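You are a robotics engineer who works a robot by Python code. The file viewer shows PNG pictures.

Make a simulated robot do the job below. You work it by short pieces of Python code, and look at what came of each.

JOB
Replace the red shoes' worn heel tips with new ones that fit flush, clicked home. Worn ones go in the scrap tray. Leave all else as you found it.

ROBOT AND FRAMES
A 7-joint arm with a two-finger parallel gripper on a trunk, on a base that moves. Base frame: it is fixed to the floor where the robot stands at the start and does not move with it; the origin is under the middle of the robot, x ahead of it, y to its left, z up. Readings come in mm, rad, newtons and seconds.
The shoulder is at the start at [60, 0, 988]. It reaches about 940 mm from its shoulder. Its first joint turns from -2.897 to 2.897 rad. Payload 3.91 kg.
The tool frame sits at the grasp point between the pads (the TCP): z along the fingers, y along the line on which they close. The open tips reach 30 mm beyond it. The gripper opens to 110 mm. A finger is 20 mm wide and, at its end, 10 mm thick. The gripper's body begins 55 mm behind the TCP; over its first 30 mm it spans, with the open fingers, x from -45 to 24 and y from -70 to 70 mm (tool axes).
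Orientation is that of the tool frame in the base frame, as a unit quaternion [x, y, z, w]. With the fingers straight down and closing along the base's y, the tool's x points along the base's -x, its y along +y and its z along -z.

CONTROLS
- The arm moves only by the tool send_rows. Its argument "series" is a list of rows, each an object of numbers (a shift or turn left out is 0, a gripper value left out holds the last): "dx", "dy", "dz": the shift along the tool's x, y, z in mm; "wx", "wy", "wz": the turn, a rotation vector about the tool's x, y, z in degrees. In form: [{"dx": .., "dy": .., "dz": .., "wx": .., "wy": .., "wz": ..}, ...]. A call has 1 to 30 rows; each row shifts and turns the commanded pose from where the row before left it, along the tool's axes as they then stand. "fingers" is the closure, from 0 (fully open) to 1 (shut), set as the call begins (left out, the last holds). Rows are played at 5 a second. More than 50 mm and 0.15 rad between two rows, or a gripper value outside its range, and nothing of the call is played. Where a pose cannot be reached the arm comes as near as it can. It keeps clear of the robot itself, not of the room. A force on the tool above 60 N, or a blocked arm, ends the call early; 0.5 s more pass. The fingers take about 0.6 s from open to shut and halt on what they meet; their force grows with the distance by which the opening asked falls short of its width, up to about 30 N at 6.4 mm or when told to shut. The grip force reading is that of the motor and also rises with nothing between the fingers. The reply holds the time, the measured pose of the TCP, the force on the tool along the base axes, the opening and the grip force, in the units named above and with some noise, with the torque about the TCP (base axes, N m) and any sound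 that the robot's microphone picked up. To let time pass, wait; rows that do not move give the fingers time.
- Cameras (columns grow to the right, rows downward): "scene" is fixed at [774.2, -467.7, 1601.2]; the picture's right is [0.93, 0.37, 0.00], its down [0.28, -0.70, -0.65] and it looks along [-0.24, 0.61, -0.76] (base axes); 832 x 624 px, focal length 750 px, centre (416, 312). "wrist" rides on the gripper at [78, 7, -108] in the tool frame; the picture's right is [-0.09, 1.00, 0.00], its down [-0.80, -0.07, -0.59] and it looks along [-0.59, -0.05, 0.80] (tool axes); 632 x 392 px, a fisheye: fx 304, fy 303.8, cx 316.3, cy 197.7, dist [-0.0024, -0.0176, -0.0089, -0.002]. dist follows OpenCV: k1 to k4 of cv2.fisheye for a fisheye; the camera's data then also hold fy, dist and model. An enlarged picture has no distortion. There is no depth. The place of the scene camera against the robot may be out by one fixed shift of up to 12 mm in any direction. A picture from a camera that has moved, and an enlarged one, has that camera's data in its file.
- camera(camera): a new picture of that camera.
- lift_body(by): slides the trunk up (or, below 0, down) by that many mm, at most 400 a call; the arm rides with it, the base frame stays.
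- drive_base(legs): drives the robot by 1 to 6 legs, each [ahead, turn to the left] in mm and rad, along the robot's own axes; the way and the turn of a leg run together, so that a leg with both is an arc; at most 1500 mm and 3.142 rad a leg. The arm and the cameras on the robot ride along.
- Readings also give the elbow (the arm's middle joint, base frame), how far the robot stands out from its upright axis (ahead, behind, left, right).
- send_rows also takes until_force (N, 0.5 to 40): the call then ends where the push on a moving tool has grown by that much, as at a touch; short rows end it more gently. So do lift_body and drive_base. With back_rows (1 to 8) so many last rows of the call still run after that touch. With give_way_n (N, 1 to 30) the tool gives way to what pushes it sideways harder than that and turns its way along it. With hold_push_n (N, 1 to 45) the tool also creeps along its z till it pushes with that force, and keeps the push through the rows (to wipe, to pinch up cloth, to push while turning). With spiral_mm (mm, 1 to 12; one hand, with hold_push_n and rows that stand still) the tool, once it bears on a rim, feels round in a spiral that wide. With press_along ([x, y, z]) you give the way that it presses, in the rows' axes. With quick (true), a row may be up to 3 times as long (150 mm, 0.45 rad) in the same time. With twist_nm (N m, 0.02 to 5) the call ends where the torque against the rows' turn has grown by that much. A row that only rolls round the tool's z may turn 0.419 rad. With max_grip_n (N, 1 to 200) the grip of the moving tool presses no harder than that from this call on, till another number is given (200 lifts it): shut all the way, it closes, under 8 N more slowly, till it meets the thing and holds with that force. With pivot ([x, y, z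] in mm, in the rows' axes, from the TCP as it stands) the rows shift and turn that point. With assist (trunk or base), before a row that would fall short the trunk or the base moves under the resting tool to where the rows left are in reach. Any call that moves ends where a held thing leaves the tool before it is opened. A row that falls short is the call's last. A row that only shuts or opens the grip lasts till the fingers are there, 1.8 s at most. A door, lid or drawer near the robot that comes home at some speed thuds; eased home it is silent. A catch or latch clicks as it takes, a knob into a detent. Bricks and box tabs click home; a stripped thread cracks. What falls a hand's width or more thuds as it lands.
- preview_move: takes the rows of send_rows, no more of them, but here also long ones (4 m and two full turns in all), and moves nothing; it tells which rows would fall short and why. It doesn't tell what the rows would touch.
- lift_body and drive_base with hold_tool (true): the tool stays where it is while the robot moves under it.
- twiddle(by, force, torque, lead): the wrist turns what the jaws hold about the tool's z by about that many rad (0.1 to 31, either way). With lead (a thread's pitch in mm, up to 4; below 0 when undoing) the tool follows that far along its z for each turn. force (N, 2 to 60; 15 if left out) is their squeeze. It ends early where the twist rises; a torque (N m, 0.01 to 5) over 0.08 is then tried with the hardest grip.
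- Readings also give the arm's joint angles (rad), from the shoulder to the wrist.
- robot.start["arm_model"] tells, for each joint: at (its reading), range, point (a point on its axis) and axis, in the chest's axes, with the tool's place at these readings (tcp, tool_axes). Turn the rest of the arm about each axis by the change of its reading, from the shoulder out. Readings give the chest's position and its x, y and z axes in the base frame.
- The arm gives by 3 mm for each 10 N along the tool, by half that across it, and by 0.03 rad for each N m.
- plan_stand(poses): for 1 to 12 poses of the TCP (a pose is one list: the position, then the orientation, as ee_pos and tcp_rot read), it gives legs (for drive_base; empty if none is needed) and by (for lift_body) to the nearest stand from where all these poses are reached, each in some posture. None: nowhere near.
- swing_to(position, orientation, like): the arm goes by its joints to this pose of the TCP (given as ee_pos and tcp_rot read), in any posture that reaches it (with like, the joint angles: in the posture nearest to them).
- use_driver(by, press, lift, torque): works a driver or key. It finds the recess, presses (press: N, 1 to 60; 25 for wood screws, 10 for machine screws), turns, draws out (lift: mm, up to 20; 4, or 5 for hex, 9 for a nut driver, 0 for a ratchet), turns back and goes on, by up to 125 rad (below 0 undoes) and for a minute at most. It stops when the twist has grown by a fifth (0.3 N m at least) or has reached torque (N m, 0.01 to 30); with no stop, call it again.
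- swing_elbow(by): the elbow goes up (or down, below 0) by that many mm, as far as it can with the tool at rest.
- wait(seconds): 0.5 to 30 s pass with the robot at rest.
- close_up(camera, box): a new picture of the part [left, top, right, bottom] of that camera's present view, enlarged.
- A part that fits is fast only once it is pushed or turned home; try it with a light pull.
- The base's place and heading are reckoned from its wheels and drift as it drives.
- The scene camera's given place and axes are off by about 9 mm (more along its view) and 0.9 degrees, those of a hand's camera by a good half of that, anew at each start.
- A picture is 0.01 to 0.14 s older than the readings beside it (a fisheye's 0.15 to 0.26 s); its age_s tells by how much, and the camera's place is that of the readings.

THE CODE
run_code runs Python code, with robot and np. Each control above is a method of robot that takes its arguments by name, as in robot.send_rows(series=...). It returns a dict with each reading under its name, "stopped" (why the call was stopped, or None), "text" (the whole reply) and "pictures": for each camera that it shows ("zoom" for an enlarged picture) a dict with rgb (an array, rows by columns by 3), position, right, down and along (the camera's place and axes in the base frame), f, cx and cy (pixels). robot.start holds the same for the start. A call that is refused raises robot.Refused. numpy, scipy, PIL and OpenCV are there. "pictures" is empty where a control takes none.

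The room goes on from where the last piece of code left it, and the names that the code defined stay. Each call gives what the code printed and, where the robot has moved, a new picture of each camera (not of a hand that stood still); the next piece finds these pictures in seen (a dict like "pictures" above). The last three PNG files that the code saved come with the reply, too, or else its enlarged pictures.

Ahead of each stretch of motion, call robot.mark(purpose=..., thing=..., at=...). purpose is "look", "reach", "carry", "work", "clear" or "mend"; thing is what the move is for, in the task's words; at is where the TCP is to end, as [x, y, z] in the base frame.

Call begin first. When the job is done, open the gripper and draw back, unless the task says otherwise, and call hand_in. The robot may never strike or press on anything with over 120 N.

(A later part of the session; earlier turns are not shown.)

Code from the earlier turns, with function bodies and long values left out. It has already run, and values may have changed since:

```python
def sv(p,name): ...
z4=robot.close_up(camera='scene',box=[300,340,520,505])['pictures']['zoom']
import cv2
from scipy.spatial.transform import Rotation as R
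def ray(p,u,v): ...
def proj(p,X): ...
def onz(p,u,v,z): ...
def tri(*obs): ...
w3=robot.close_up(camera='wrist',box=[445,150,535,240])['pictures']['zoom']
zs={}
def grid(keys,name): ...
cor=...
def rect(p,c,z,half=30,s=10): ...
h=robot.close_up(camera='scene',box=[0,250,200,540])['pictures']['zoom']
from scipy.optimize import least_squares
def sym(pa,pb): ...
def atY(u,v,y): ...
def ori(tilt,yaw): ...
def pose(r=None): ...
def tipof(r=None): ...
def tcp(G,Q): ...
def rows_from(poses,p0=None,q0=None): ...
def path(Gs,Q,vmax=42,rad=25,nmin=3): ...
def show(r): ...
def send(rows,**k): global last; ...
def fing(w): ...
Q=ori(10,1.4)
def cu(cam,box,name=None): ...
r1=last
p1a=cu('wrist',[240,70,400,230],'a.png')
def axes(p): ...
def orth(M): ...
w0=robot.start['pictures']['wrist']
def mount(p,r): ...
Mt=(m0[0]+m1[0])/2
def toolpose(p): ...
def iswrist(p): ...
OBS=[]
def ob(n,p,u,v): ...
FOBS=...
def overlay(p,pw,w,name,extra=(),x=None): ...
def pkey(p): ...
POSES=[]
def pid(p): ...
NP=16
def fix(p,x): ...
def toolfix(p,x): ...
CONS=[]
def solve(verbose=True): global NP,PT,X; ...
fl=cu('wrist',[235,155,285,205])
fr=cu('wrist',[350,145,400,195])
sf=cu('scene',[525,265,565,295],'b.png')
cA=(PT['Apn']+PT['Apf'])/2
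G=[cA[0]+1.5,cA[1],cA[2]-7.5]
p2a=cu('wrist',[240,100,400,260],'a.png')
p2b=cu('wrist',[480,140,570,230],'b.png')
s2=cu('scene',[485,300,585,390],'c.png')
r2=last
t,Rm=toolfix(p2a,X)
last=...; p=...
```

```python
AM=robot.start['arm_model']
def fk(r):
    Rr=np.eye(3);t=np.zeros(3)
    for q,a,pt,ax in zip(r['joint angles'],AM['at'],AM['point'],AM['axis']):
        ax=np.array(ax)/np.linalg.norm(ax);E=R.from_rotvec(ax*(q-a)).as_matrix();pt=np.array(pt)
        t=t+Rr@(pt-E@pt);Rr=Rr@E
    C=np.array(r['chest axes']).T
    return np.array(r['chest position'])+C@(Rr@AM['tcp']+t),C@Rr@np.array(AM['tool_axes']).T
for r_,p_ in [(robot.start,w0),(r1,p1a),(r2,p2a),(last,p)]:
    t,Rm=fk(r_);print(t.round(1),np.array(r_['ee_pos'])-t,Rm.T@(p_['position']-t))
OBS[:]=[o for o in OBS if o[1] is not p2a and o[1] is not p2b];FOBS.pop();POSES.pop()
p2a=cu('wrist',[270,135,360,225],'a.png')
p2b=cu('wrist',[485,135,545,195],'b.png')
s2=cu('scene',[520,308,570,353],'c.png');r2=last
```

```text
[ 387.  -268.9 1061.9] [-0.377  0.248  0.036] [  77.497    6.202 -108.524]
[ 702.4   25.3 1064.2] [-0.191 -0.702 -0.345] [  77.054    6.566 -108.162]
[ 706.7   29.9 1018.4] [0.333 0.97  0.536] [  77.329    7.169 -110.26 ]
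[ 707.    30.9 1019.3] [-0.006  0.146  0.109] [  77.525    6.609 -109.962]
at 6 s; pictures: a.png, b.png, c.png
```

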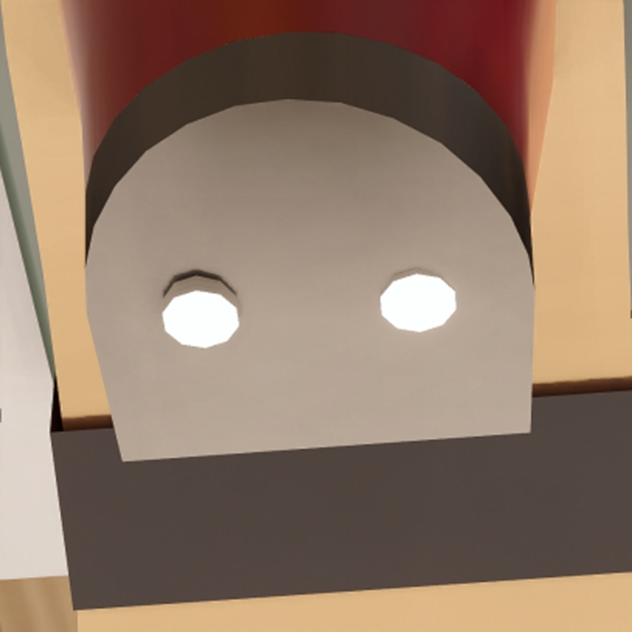

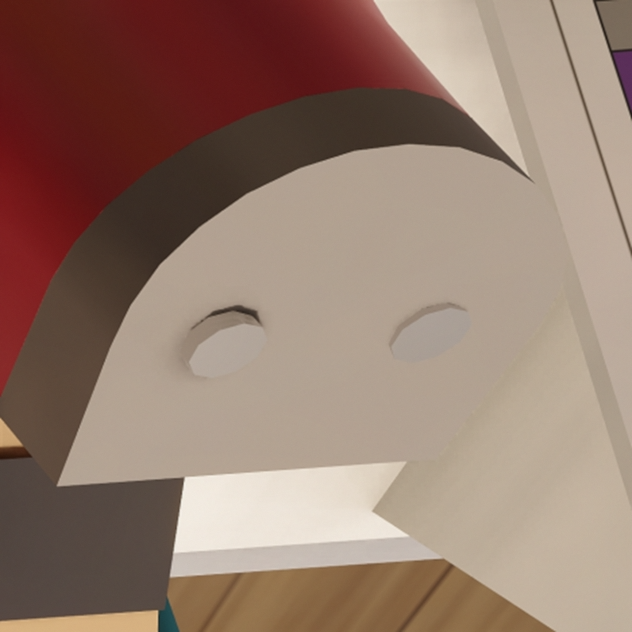

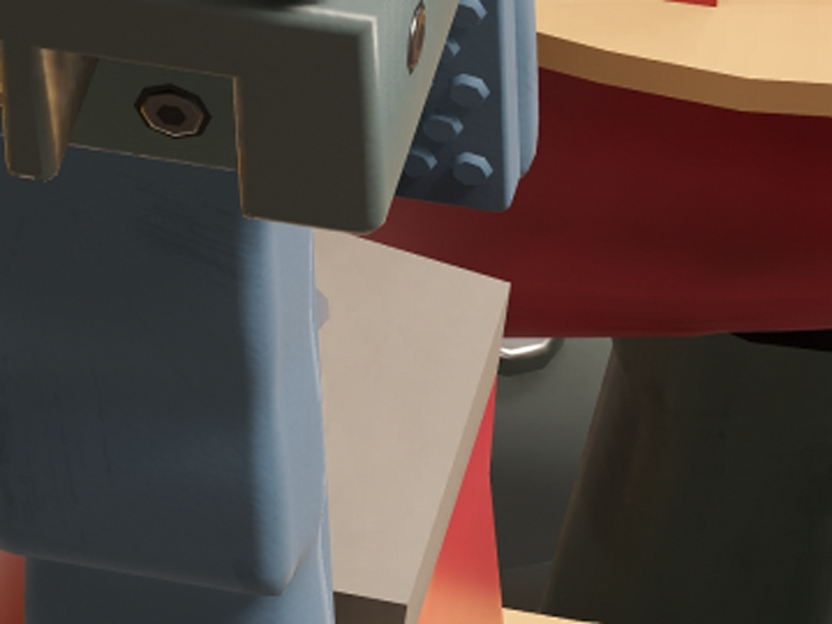

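```python
for n,c in [('Apn',(201,319)),('Apf',(418,302.5)),('An',(123,461.5)),('Af',(531,432))]: ob(n,p2a,*c)
for n,c in [('Bpn',(225,350)),('Bpf',(430,335)),('Bn',(59,486)),('Bf',(439,459))]: ob(n,p2b,*c)
FOBS.append((s2,p2a,-1,25,508,212))
import inspect
SP={0:[2,2,2,.3,.3,.3],1:[2,2,2,.3,.3,.3]}
def solve(verbose=True):
    global X,PT,NP
    for o in OBS: pid(o[1])
    for o in FOBS: pid(o[1])
    NP=len(POSES);n0=15+6*NP
    names=sorted({o[0] for o in OBS})
    names=[n for n in names if len([o for o in OBS if o[0]==n])>1]
    init=np.concatenate([tri(*[o[1:] for o in OBS if o[0]==n])[0] for n in names])
    sp=np.concatenate([SP.get(i,[.5,.5,.5,.1,.1,.1]) for i in range(NP)])
    def err(p,u,v,P):
        o,d=ray(p,u,v);e=(P-o);L=e@d;e=e-L*d
        s=np.hypot(0.15,L*np.hypot(1.5/p['f'],0.0003));return np.array([e@p['right'],e@p['down']])/s
    def res(x):
        pts=dict(zip(names,x[n0:].reshape(-1,3)));C={}
        def F(p):
            if id(p) not in C: C[id(p)]=fix(p,x)
            return C[id(p)]
        r=[x[0:3]/8,x[3:6]/.6,x[6:9]/4,x[9:12]/.4,[(x[12]-9.8)/.5,x[13]/.5,(x[14]-.8)/.6],x[15:n0]/sp]
        for c in CONS: r.append(np.atleast_1d(c(pts)))
        for n,p,u,v in OBS:
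            if n in pts: r.append(err(F(p),u,v,pts[n]))
        for p,pw,sx,y,u,v in FOBS:
            t,Rm=toolfix(pw,x);r.append(err(F(p),u,v,t+Rm@[sx*x[12],y+np.sign(y)*x[14],30+x[13]])/1.3)
        return np.concatenate(r)
    s=least_squares(res,np.r_[np.zeros(12),9.5,0,0,np.zeros(6*NP),init],method='lm')
    X=s.x;PT=dict(zip(names,X[n0:].reshape(-1,3)))
    sd=np.sqrt(np.diag(np.linalg.inv(s.jac.T@s.jac)))
    if verbose:
        print('scene',X[:6],'wrist',X[6:12],'fing',X[12:15],'rms',np.sqrt(np.mean(s.fun**2)).round(2),'max',np.abs(s.fun).max().round(1))
        print(X[15:n0].reshape(-1,6).round(2))
        for i,n in enumerate(names): print(n,PT[n].round(1),sd[n0+3*i:n0+3+3*i].round(1))
        print('finger res',s.fun[-2*len(FOBS):].round(1))
    return s
FOBS[:]=[f for f in FOBS if f[0] is not sf]
CONS.append(lambda p:(p['Apn'][2]+p['Apf'][2]-p['Bpn'][2]-p['Bpf'][2])/2/0.3)
s=solve()
t,Rm=toolfix(p2a,X);g=t+Rm@[0,0,30];print('tip',g, (R.from_matrix(Rm)*Q.inv()).as_rotvec(degrees=True))
print('pin centre - fingertip',(PT['Apn']+PT['Apf'])/2-g)
```

```text
scene [-0.109  1.863 13.552 -0.057  0.149 -0.462] wrist [ 0.518 -7.879 -1.991  0.199  0.192 -0.061] fing [ 9.658 -0.077  0.907] rms 0.33 max 2.0
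[[-1.29 -0.01  1.55  0.11 -0.05  0.02]
 [-2.4   0.58  0.96 -0.    0.03  0.17]
 [ 0.24 -0.06 -0.11 -0.01  0.   -0.01]]
Af [722.9  47.  996.7] [0.7 0.6 0.9]
An [723.9  14.9 996.8] [0.7 0.5 0.9]
Apf [708.6  38.6 996.8] [0.6 0.5 0.9]
Apn [709.   22.6 996.9] [0.6 0.5 0.9]
Bf [719.2 166.4 997. ] [0.9 1.3 1. ]
Bn [720.2 134.7 996.9] [0.8 1.  1. ]
Bnb [720.7 134.3 986.1] [0.8 1.1 1. ]
Bpf [705.  158.1 997. ] [0.8 1.2 0.9]
Bpn [705.3 142.1 996.9] [0.8 1.1 0.9]
ph [534.4 223.7 819.6] [1.7 3.3 2.6]
rackc [606.7 264.7 818. ] [1.6 3.3 2.4]
sign [ 901.9  304.9 1064.7] [3.1 5.9 4. ]
t5f [647.6 213.7 828.5] [1.4 2.7 2.1]
t5n [648.4 182.3 828. ] [1.4 2.5 2. ]
t5nb [649.  181.6 817.9] [1.4 2.5 2.1]
t6n [643.9 228.2 828.5] [1.5 2.8 2.1]
finger res [-0.2 -0.1  0.1  0.  -0.1  0.1  0.3  0.2  0.4 -0.4  0.1  0.  -0.1 -0.2]
tip [711.815  30.85  991.139] [-0.072 -0.098  0.12 ]
pin centre - fingertip [-3.03  -0.294  5.722]
at 6 s; pictures: none, as the robot has not moved
```

```python
def rel(d,n=1):
    v=pose()[1].inv().apply(np.array(d,float))/n
    return [dict(dx=float(v[0]),dy=float(v[1]),dz=float(v[2])) for _ in range(n)]
def rest(s=0.6):
    global last
    last=robot.wait(seconds=s);show(last);return last
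def sound(r):
    return [l for l in r['text'].split('\n') if l.split(':')[0] not in ('clock','ee_pos','tcp_rot','wrist_force','moment','grip_width','grip_force','joint angles','elbow',"joints allow a turn about the tool's z of",'trunk travel left (down, up)','robot x, y, heading','stands out','chest position','chest axes')]
def show(r):
    print('stopped',r['stopped'],'| tip',tipof(r).round(1),'| F',r['wrist_force'],'M',r['moment'],'| w',r['grip_width'],r['grip_force'],'| t',r['clock'],sound(r))
send(rel([-1,-0.2,-2.2]))
send([{}],fingers=1.0)
rest()
p3a=cu('wrist',[260,125,370,235],'a.png')
s3=cu('scene',[500,315,570,378],'b.png')
```

```text
stopped None | tip [711.6  30.7 988.1] | F [-0.3, -0.9, -0.5] M [0.01, 0.01, -0.02] | w 50.0 0.1 | t 6.8 []
stopped None | tip [710.   30.1 987.5] | F [-1.0, -0.1, -0.3] M [0.01, 0.05, -0.02] | w 32.1 29.7 | t 7.4 ['mean force: [-0.09, 0.34, 0.02]']
stopped None | tip [710.   30.1 987.5] | F [-0.5, 0.2, -0.2] M [0.03, 0.03, 0.01] | w 32.1 29.5 | t 8.0 ['mean force: [-0.85, 0.13, -0.17]']
at 8 s; pictures: scene, wrist, a.png, b.png
```

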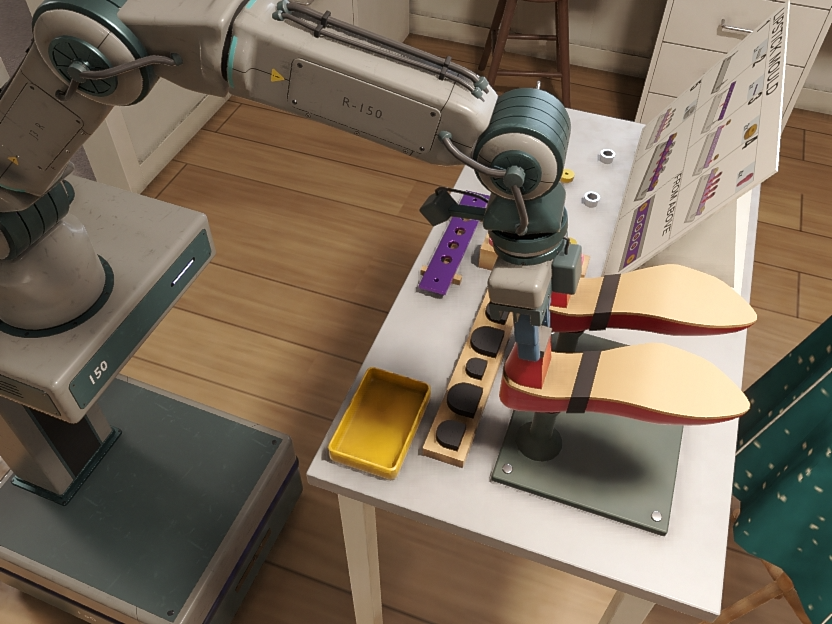

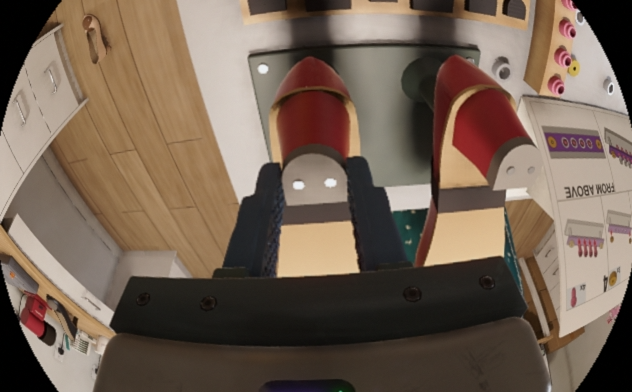

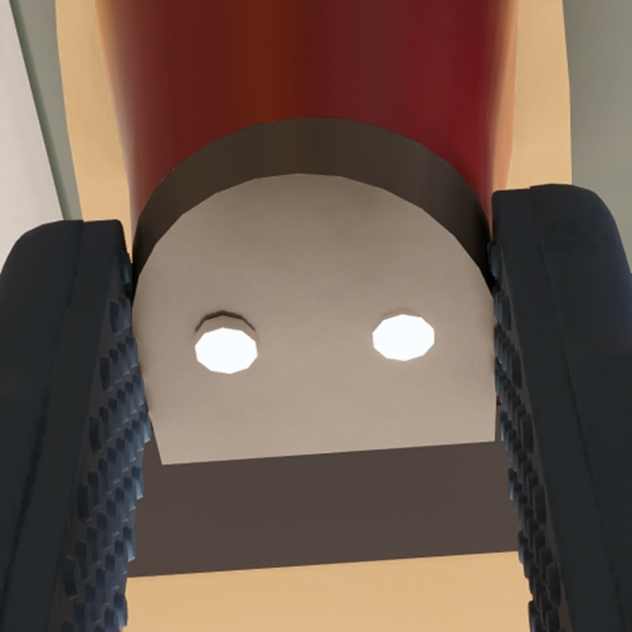

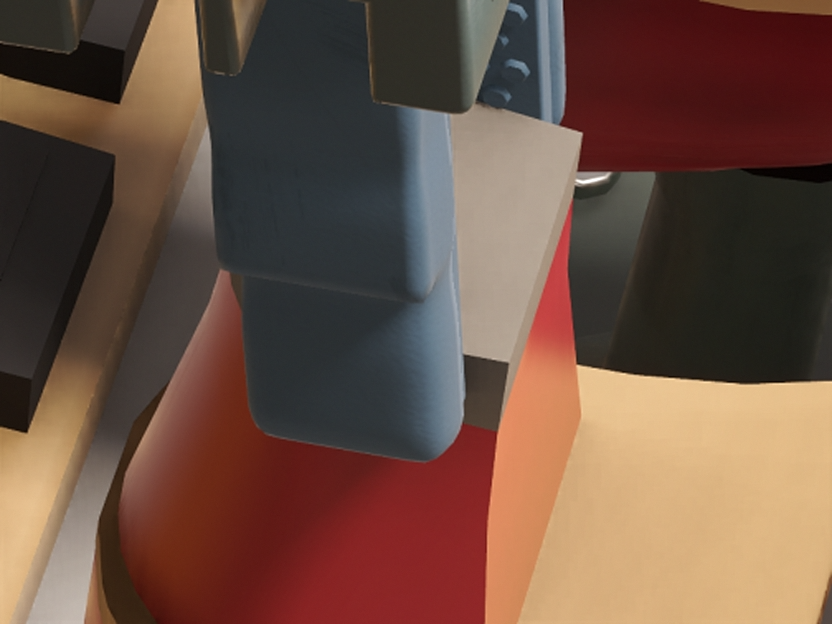

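```python
r3=last;gripA=tipof();camA=p3a
robot.mark(purpose='work',thing='worn heel tip of the near red shoe',at=list(map(float,pose()[0]+[0,0,36])))
send(rel([0,0,18],6)+rel([0,0,18],3))
rest()
p4a=cu('wrist',[260,90,380,210],'a.png')
s4=cu('scene',[495,295,585,375],'b.png')
```

```text
stopped None | tip [ 710.7   31.7 1024.2] | F [-0.2, 0.1, 0.0] M [0.0, -0.01, -0.03] | w 32.1 30.2 | t 10.3 ['heard: pop']
stopped None | tip [ 710.6   31.6 1023.8] | F [-0.6, -0.9, 0.1] M [-0.01, -0.03, 0.02] | w 32.1 29.9 | t 10.9 ['mean force: [-0.13, -0.05, -0.24]']
at 11 s; pictures: scene, wrist, a.png, b.png
```

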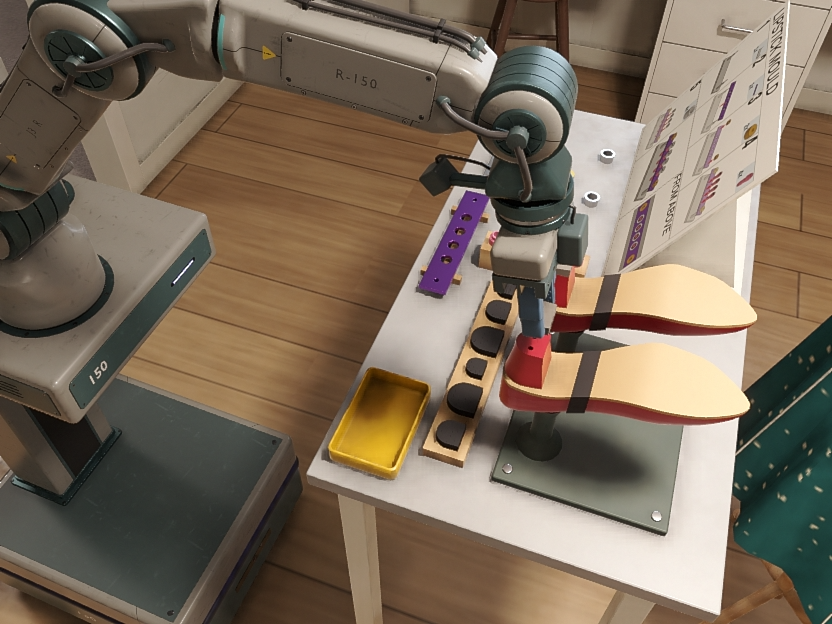

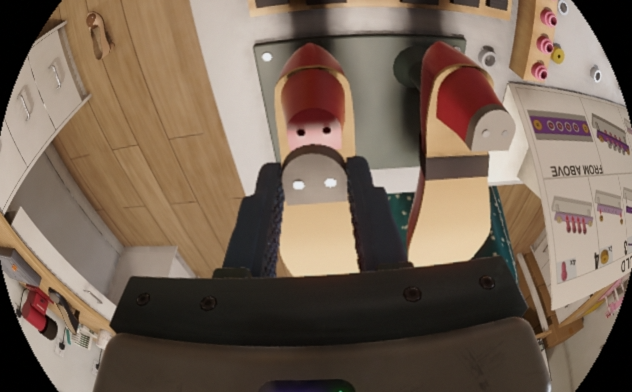

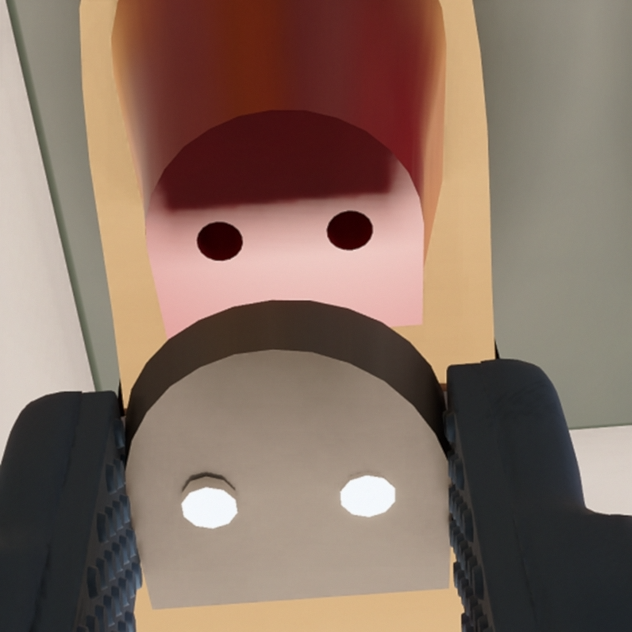

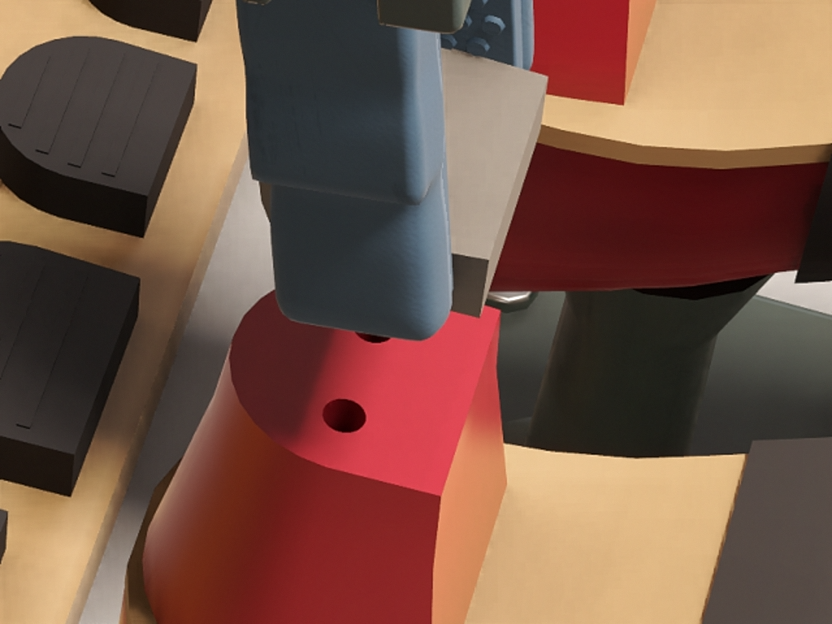

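```python
for n,a,b in [('Ahn',(219.5,241),(344,415))]: ob(n,p4a,*a);ob(n,s4,*b)
ob('Afb',p4a,423,324);ob('Afb',s4,501,311)
p4b=cu('wrist',[455,95,525,165],'c.png')
s=solve(False);print(PT['Ahn'],PT['Afb'])
zt=PT['rackc'][2]
print('rack',onz(fix(z4,X),618,457,zt),[onz(fix(z4,X),615,484,z) for z in (803,801)])
print('tray tri',tri((fix(z4,X),268,104),(fix(w3,X),538,138)))
tr=np.array([onz(fix(z4,X),u,v,828) for u,v in [(262,100),(498,168),(362,497),(104,412)]]);print(tr,tr.mean(0))
cT=tr.mean(0)
G=[cT[0]+2,cT[1]-22,830]
robot.mark(purpose='carry',thing='worn heel tip to the scrap tray',at=list(map(float,tcp(G,Q))))
send(path([[600,0,1024],[G[0],G[1],870],G],Q,rad=70))
rest()
p5a=cu('wrist',[230,100,430,280],'a.png')
s5=cu('scene',[310,330,500,490],'b.png')
```

```text
[708.54   22.16  985.661] [723.002  46.954 985.554]
rack [664.941 -32.962 818.242] [array([665.12 , -33.778, 803.   ]), array([664.851, -32.694, 801.   ])]
tray tri (array([513.6,  44.3, 826. ]), [0.1, 0.1])
[[511.765  43.597 828.   ]
 [594.476  47.367 828.   ]
 [599.743 -79.792 828.   ]
 [515.431 -82.615 828.   ]] [555.354 -17.861 828.   ]
stopped None | tip [557.  -40.5 829.4] | F [0.7, 0.7, 0.3] M [-0.04, 0.01, 0.0] | w 32.1 29.9 | t 13.4 []
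stopped None | tip [557.  -40.3 829.6] | F [0.6, -0.1, -1.3] M [-0.01, 0.03, 0.01] | w 32.1 29.9 | t 14.0 ['mean force: [0.47, 0.04, -0.36]']
at 14 s; pictures: scene, wrist, c.png, a.png, b.png
```

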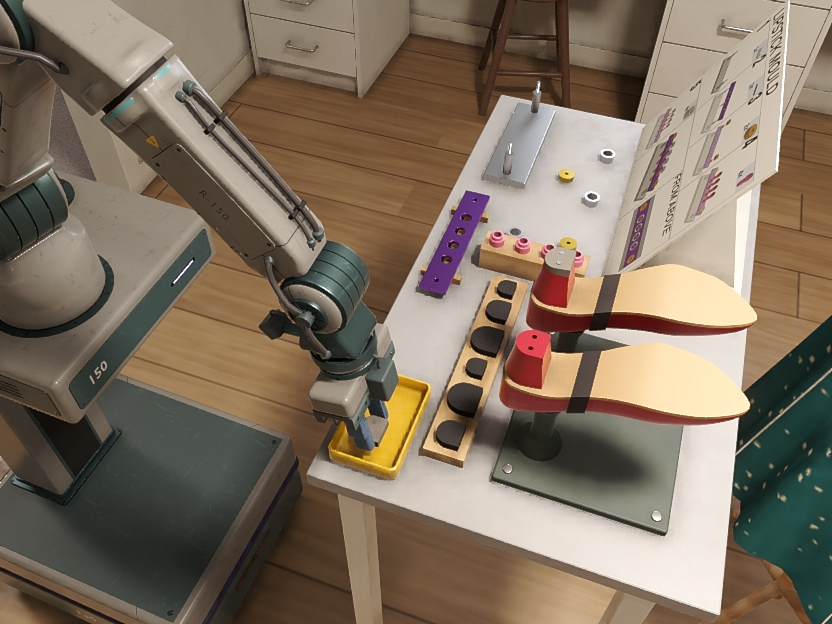

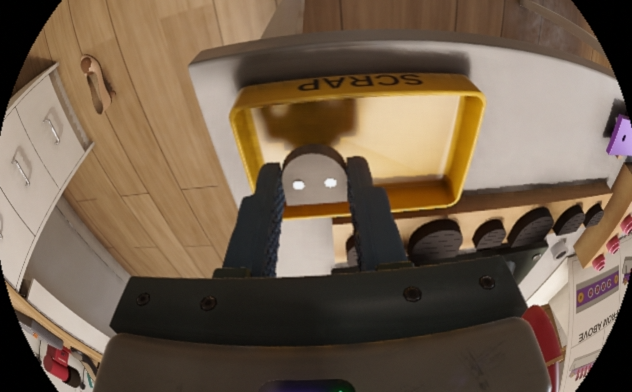

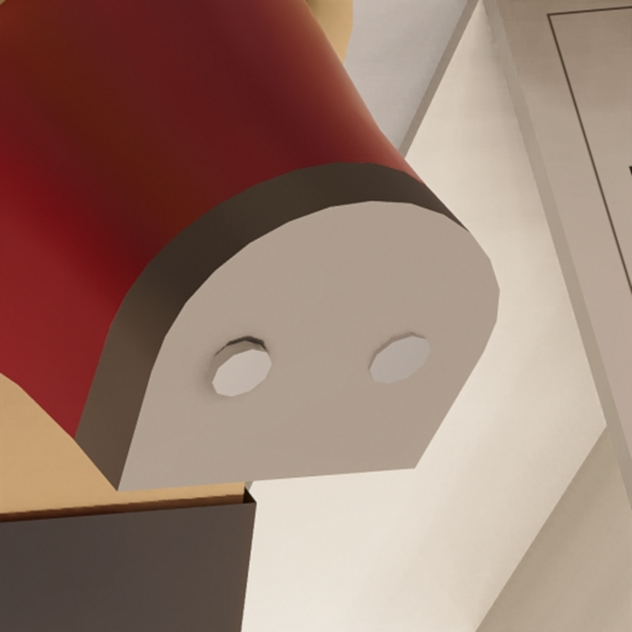

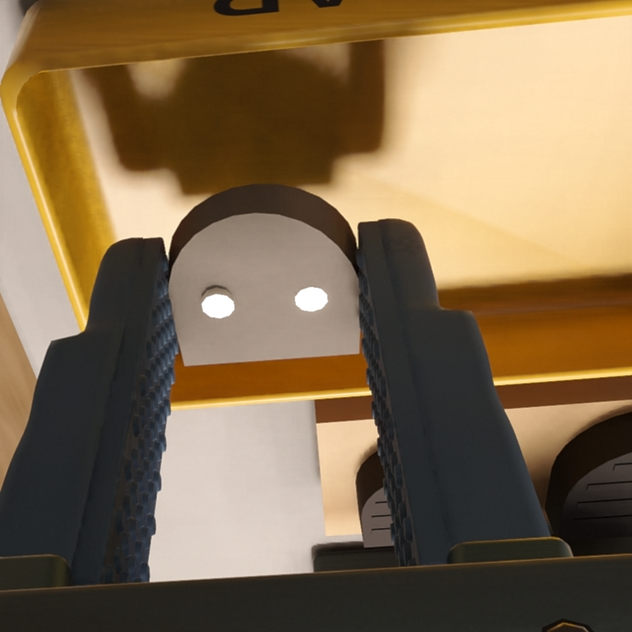

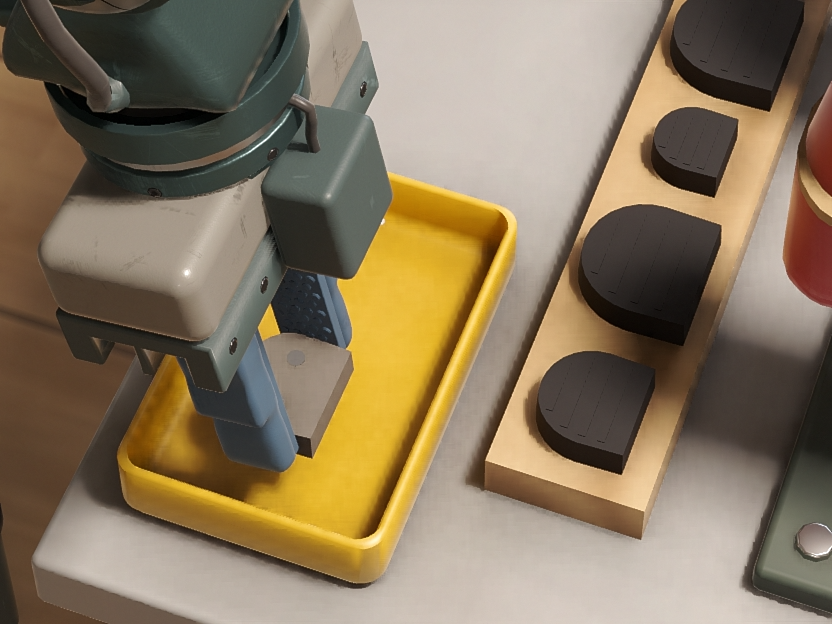

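```python
for n,c in [('Bpn',(241.5,373)),('Bpf',(400,359)),('Bn',(119,491)),('Bf',(415,467)),('Bnb',(75,436))]: ob(n,p4b,*c)
p5b=cu('wrist',[400,185,520,285],'a.png')
p5c=cu('wrist',[530,185,610,255],'b.png')
s5b=cu('scene',[350,405,410,455],'c.png')
r5=last
```

```text
at 14 s; pictures: a.png, b.png, c.png
```

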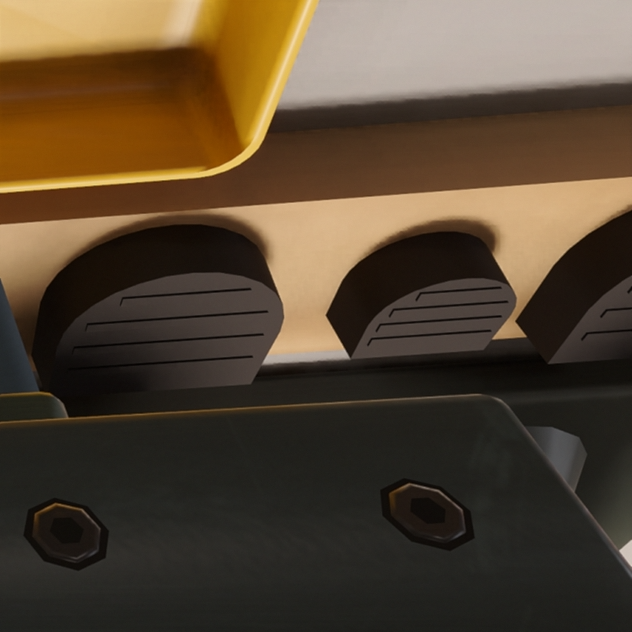

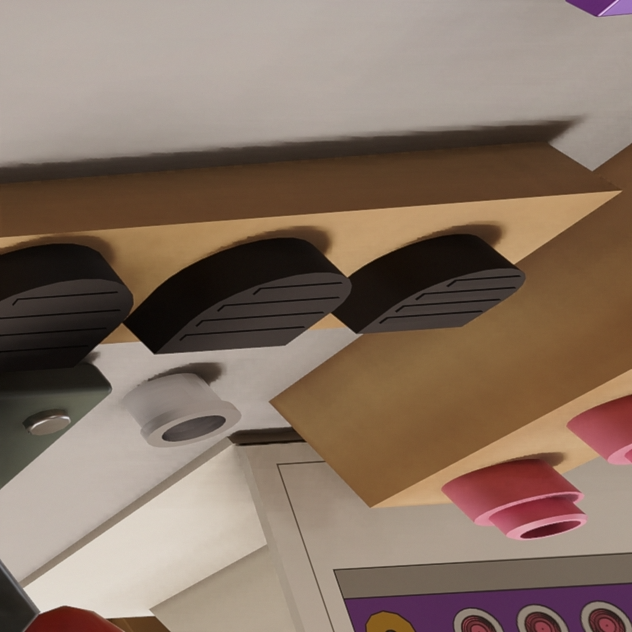

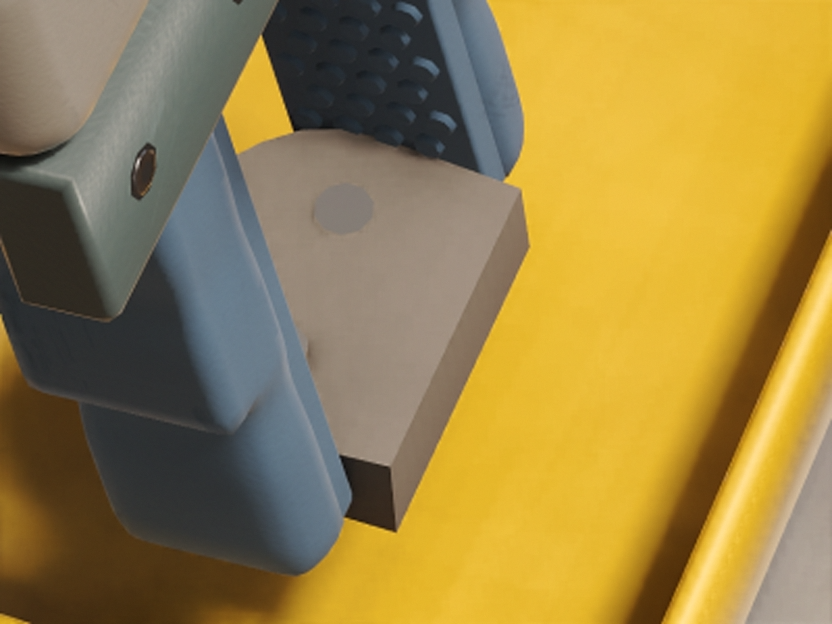

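```python
ob('Hn',s5b,390,465);ob('Hn',p5a,184,366);ob('Hf',s5b,521,189);ob('Hf',p5a,360,353);ob('Hp',s5b,343,209);ob('Hp',p5a,311,299)
ob('t2f',zs['t2'],*cor['t2'][1]);ob('t2f',p5b,252,384)
for n,i,c in [('t3n',0,(351,359)),('t3f',1,(485,349)),('t3nb',2,(326,316))]: ob(n,zs['t3'],*cor['t3'][i]);ob(n,p5b,*c)
for n,i,c in [('t4n',0,(549,363)),('t4nb',2,(516,321))]: ob(n,zs['t4'],*cor['t4'][i]);ob(n,p5b,*c)
for n,c in [('t5n',(155,353)),('t5f',(286,345)),('t5nb',(123,322)),('t6n',(359,333)),('rackc',(622,190))]: ob(n,p5c,*c)
ob('t6f',p5c,464,326);ob('t6f',zs['t6'],*cor['t6'][1])
ob('rackn',zs['t1'],63,494);ob('rackn',p5a,316,423)
s=solve()
robot.mark(purpose='carry',thing='worn heel tip to the scrap tray',at=list(map(float,pose()[0]-[0,0,12])))
send(rel([0,0,-20],7),until_force=2.5)
```

```text
scene [-1.826  3.875 18.865  0.068  0.312 -0.366] wrist [ 0.101 -7.755 -1.235  0.245  0.317  0.095] fing [ 9.577 -0.114  0.811] rms 0.34 max 2.4
[[-0.16  1.53  0.96  0.01  0.02 -0.  ]
 [-2.45  0.12  0.26 -0.05  0.07  0.16]
 [ 0.1  -0.44 -0.54 -0.06  0.01 -0.01]
 [ 0.2   0.56  0.63  0.07 -0.02 -0.01]
 [-0.12 -0.26 -0.1   0.01  0.    0.  ]]
Af [722.6  46.4 996.5] [0.6 0.5 0.8]
Afb [723.2  47.3 985.4] [0.6 0.5 0.9]
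Ahn [708.7  22.4 985.5] [0.6 0.5 0.9]
An [723.5  14.5 996.5] [0.6 0.4 0.8]
Apf [708.3  38.1 996.6] [0.6 0.4 0.8]
Apn [708.7  22.2 996.6] [0.6 0.4 0.8]
Bf [719.2 165.4 996.7] [0.7 1.  1. ]
Bn [720.1 133.8 996.6] [0.7 0.8 0.9]
Bnb [720.6 133.5 985.8] [0.7 0.8 0.9]
Bpf [705.1 157.2 996.7] [0.7 0.9 0.9]
Bpn [705.4 141.2 996.7] [0.7 0.8 0.9]
Hf [569.  -25.  839.2] [0.8 0.6 1.1]
Hn [569.5 -57.1 839.4] [0.8 0.6 1. ]
Hp [554.5 -33.4 839.4] [0.8 0.6 1.1]
ph [535.6 224.  819.9] [1.3 2.3 2.1]
rackc [607.6 264.6 818.2] [1.3 2.  1.6]
rackn [615.5 -33.  818. ] [0.9 0.6 1.1]
sign [ 901.3  302.9 1064. ] [2.9 5.6 3.9]
t2f [655.9  67.5 828.6] [0.9 0.8 1.1]
t3f [647.8 109.3 828.6] [0.9 1.  1.2]
t3n [648.5  84.3 828.8] [0.9 0.9 1.1]
t3nb [648.9  83.9 818.4] [0.9 0.9 1.2]
t4n [654.2 124.4 828.6] [0.9 1.  1.2]
t4nb [654.8 123.7 818.3] [1.  1.1 1.2]
t5f [648.1 213.5 828.8] [1.1 1.5 1.4]
t5n [648.9 182.  828.5] [1.  1.3 1.3]
t5nb [649.5 181.5 818.3] [1.1 1.4 1.4]
t6f [643.9 252.9 828.7] [1.2 1.8 1.6]
t6n [644.5 228.1 828.7] [1.1 1.6 1.4]
finger res [-0.2  0.1  0.1  0.1  0.1 -0.2 -0.2  0.5  0.3 -0.3  0.2 -0.1 -0.1  0. ]
stopped stopped in row 6: the force on the tool changed by as much as was asked; the commanded pose now lies on the row's line, as far along as the tool got | tip [556.6 -39.9 816. ] | F [-0.2, 0.1, 0.5] M [-0.03, -0.03, 0.01] | w 32.1 29.6 | t 15.7 ["stopped in row 6: the force on the tool changed by as much as was asked; the commanded pose now lies on the row's line, as far along as the tool got"]
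at 16 s; pictures: scene, wrist
```

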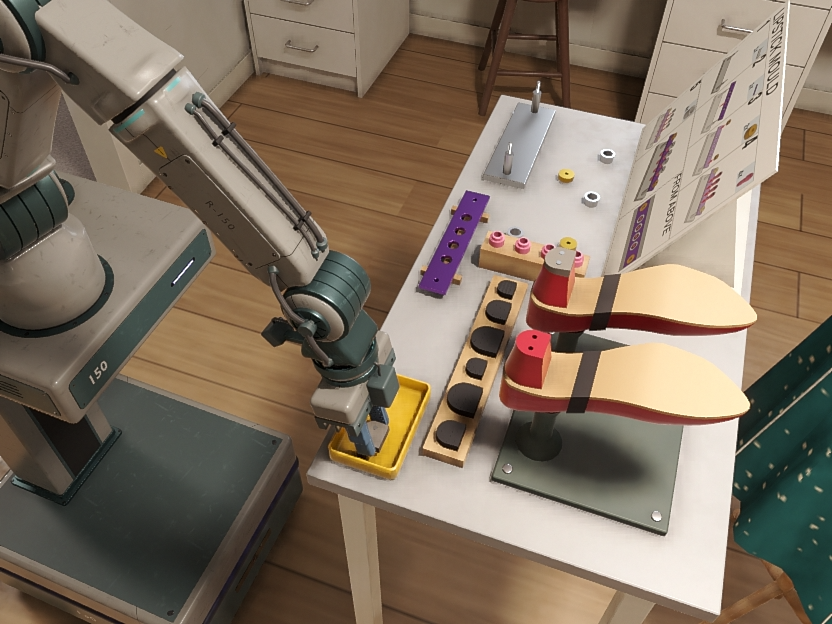

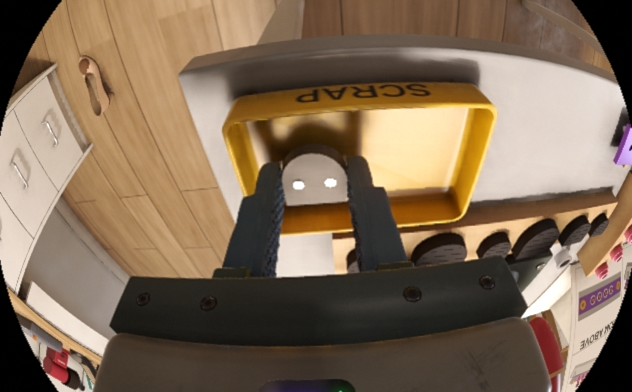

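```python
def tipgrip(k,z=828.6):
    N=onz(fix(zs[k],X),*cor[k][0],z);F=onz(fix(zs[k],X),*cor[k][1],z);c=(N+F)/2;d=F-N;a=np.arctan2(-d[0],d[1])
    print(k,N,F,np.degrees(a));return c-12.7*np.array([np.cos(a),np.sin(a),0])
g1=tipgrip('t1');print(g1)
Q=ori(10,1.55)
robot.mark(purpose='clear',thing='worn heel tip in the scrap tray',at=list(map(float,pose()[0])))
send([{}],fingers=fing(40))
G=g1+[0,0,11]
robot.mark(purpose='reach',thing='new heel tip for the near red shoe',at=list(map(float,tcp(G,Q))))
g=tipof()
send(path([[g[0],g[1],856],[G[0]-8,G[1],856],G],Q,vmax=26,rad=22))
rest()
p6a=cu('wrist',[250,105,390,245],'a.png')
s6=cu('scene',[410,385,500,465],'b.png')
s6b=cu('scene',[320,300,560,490],'c.png')
```

```text
t1 [654.582 -22.075 828.6  ] [653.749   9.607 828.6  ] 1.5048414230670686
[641.47   -6.567 828.6  ]
stopped None | tip [556.7 -39.8 815.9] | F [0.8, -0.2, -0.2] M [-0.01, -0.04, 0.01] | w 40.1 0.0 | t 16.2 ['mean force: [-0.12, -0.05, 0.62]']
stopped None | tip [641.8  -7.1 841. ] | F [0.7, 0.9, -0.2] M [0.01, -0.01, 0.02] | w 40.1 0.1 | t 18.3 []
stopped None | tip [642.2  -7.3 840.8] | F [-0.2, -0.3, 0.6] M [0.02, 0.01, -0.02] | w 40.1 0.1 | t 18.9 ['mean force: [0.03, -0.27, -0.19]']
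at 19 s; pictures: scene, wrist, a.png, b.png, c.png
```

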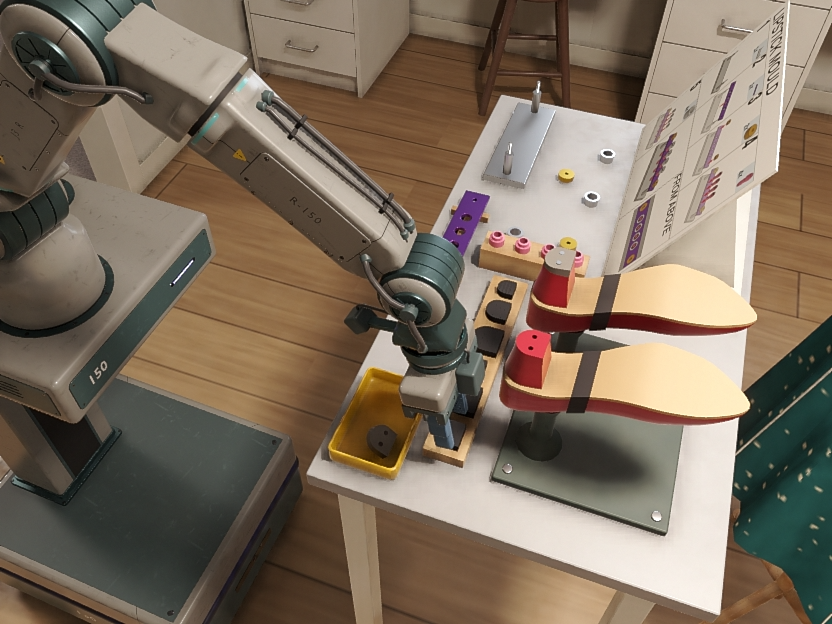

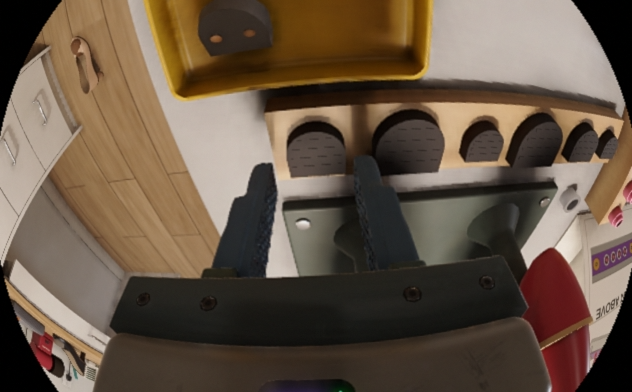

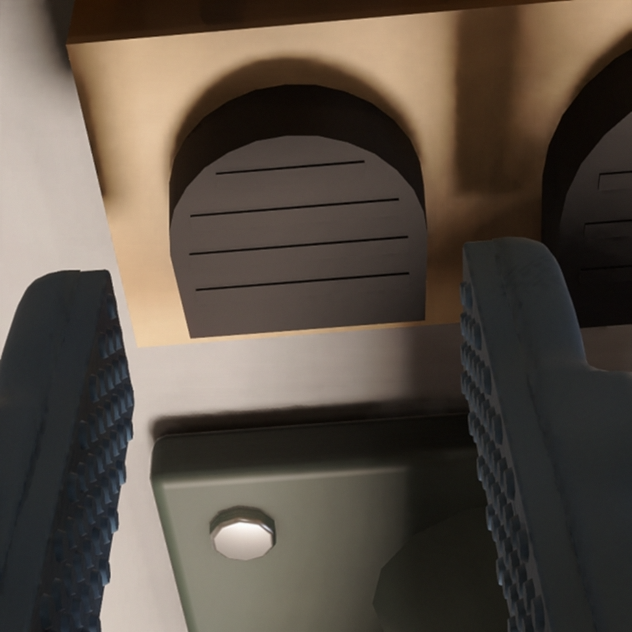

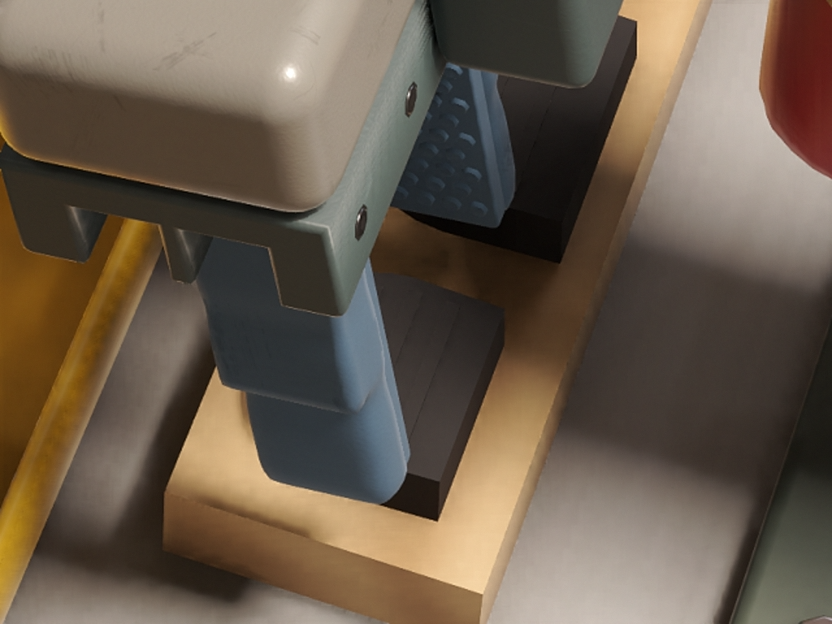

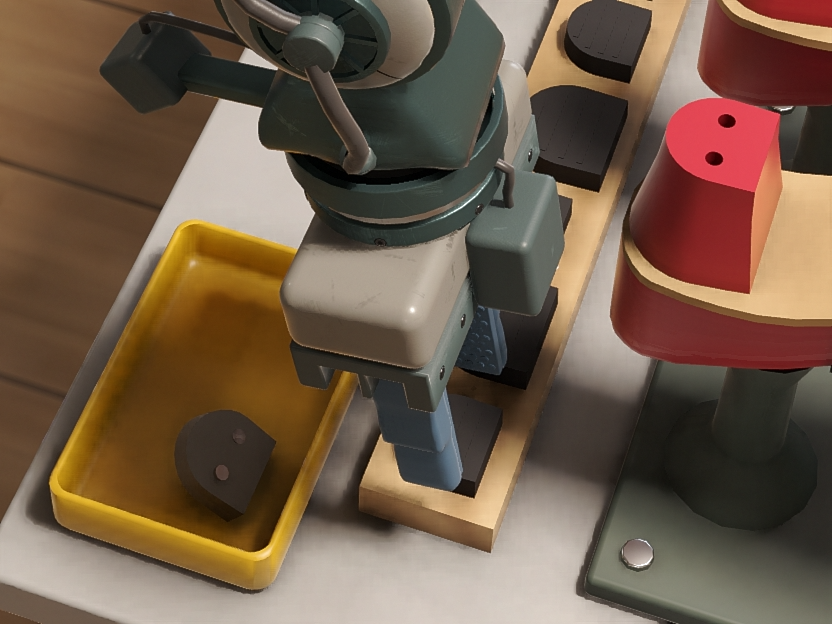

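```python
r6=last
for n,i,c in [('t1n',0,(190.5,338)),('t1f',1,(425,320))]: ob(n,zs['t1'],*cor['t1'][i]);ob(n,p6a,*c)
ob('rackn',p6a,67,44);ob('rackn2',p6a,138,347);ob('rackn2',s6,483,594)
FOBS.append((s6,p6a,-1,20,497,227))
for n,c in [('Apn',(226,350)),('Apf',(403.5,337)),('An',(162,464.5)),('Af',(495,441))]: ob(n,p3a,*c)
s=solve()
def intool(p,P):
    t,Rm=toolfix(p,X);return Rm.T@(P-t)
def gtip(p):
    t,Rm=toolfix(p,X);return t+Rm@[0,0,30]
print('grip A: flat centre - fingertip',(PT['An']+PT['Af'])/2-gtip(p3a), 'cam tip-ee tip',gtip(p3a)-tipof(r3))
print('held',(PT['Hn']+PT['Hf'])/2-gtip(p5a),gtip(p5a)-tipof(r5))
print('now',(PT['t1n']+PT['t1f'])/2-gtip(p6a),gtip(p6a)-tipof(r6))
for p,a,b in [(p3a,'An','Af'),(p5a,'Hn','Hf'),(p6a,'t1n','t1f')]:
    d=intool(p,PT[b])-intool(p,PT[a]);print(d,np.degrees(d[0]/d[1]),(R.from_matrix(toolfix(p,X)[1])*Q.inv()).as_rotvec(degrees=True))
```

```text
scene [-2.254  7.147 20.135  0.294  0.349 -0.471] wrist [-0.298 -6.985 -1.444  0.519  0.469 -0.007] fing [ 9.588 -0.127  0.837] rms 0.39 max 2.5
[[ 0.77  1.07  0.68  0.06 -0.03 -0.02]
 [-2.47  0.23  0.11 -0.01  0.07  0.13]
 [-0.1  -0.23 -0.82 -0.04  0.01 -0.02]
 [ 0.14  0.67  0.61  0.07 -0.02  0.  ]
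 [-0.25  0.47 -0.38  0.02  0.02  0.02]
 [ 0.06 -0.92  0.18 -0.04  0.    0.01]
 [ 0.27 -0.1   0.45 -0.   -0.01 -0.  ]]
Af [722.4  46.7 996.1] [0.5 0.4 0.8]
Afb [723.   47.5 985.2] [0.5 0.5 0.8]
Ahn [708.5  22.6 985.3] [0.5 0.4 0.8]
An [723.3  14.8 996.1] [0.5 0.4 0.8]
Apf [708.2  38.3 996.3] [0.5 0.4 0.8]
Apn [708.6  22.4 996.3] [0.5 0.4 0.8]
Bf [718.9 166.1 996.3] [0.7 0.9 0.9]
Bn [719.8 134.4 996.3] [0.6 0.7 0.9]
Bnb [720.3 134.1 985.3] [0.6 0.7 0.9]
Bpf [704.7 157.8 996.3] [0.6 0.8 0.8]
Bpn [705.1 141.8 996.3] [0.6 0.7 0.8]
Hf [569.  -24.2 838.7] [0.6 0.5 0.9]
Hn [569.6 -56.3 838.9] [0.6 0.5 0.9]
Hp [554.6 -32.6 839. ] [0.6 0.5 0.9]
ph [535.  225.8 819.2] [1.2 2.2 1.9]
rackc [607.  266.8 817.5] [1.1 1.8 1.5]
rackn [615.4 -31.7 816.9] [0.6 0.4 0.9]
rackn2 [665.3 -30.1 816.7] [0.6 0.5 0.9]
sign [ 901.   304.4 1063.6] [2.8 5.6 3.9]
t1f [653.6  11.3 827.3] [0.6 0.5 0.9]
t1n [654.5 -20.6 827.4] [0.6 0.5 0.9]
t2f [655.6  68.9 827.8] [0.7 0.7 1. ]
t3f [647.5 110.8 827.8] [0.7 0.8 1. ]
t3n [648.2  85.7 828. ] [0.7 0.7 1. ]
t3nb [648.7  85.4 817.6] [0.7 0.8 1. ]
t4n [653.9 125.9 827.9] [0.7 0.9 1. ]
t4nb [654.5 125.4 817.4] [0.8 0.9 1.1]
t5f [647.7 215.4 828. ] [0.9 1.4 1.3]
t5n [648.5 183.8 827.7] [0.9 1.2 1.2]
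t5nb [649.1 183.4 817.4] [0.9 1.2 1.2]
t6f [643.3 255.  827.9] [1.  1.6 1.4]
t6n [644.  230.1 827.9] [1.  1.5 1.3]
finger res [-0.  -0.1 -0.   0.1  0.1 -0.  -0.3  0.3  0.3 -0.4  0.1  0.  -0.1  0.1
  0.2  0.1]
grip A: flat centre - fingertip [11.66   0.343  9.397] cam tip-ee tip [ 1.174  0.328 -0.815]
held [12.992  0.216  8.118] [-0.646 -0.134  1.121]
now [ 12.625   1.519 -13.31 ] [-0.827  1.054 -0.109]
[ 0.035 31.884 -0.106] 0.062249446728469784 [-0.09   0.048 -0.001]
[ 0.043 32.152  0.25 ] 0.07688193198864338 [ 0.104 -0.094 -0.567]
[ 0.033 31.925  0.112] 0.058603345772256066 [ 0.043 -0.122 -0.003]
at 19 s; pictures: none, as the robot has not moved
```

```python
robot.mark(purpose='reach',thing='new heel tip for the near red shoe',at=list(map(float,pose()[0]+[0.2,1.2,-21])))
send(rel([0.2,1.2,-9],2)+rel([0,0,-12],3),until_force=5)
if not last['stopped']:
    send([{}],fingers=1.0)
rest()
p7a=cu('wrist',[260,125,370,235],'a.png')
s7=cu('scene',[420,400,490,463],'b.png')
```

```text
stopped None | tip [641.6  -6.6 820.4] | F [0.1, -0.3, -0.2] M [-0.04, -0.03, 0.01] | w 40.1 0.0 | t 20.2 []
stopped None | tip [641.5  -6.5 820.7] | F [0.4, 0.6, 0.5] M [0.02, -0.02, 0.0] | w 32.4 29.7 | t 20.8 ['mean force: [0.41, 0.12, 0.37]']
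stopped None | tip [641.5  -6.5 820.7] | F [-0.5, 0.7, 0.8] M [0.01, -0.02, 0.04] | w 32.4 30.0 | t 21.4 ['mean force: [0.63, 0.01, 0.31]']
at 21 s; pictures: scene, wrist, a.png, b.png
```

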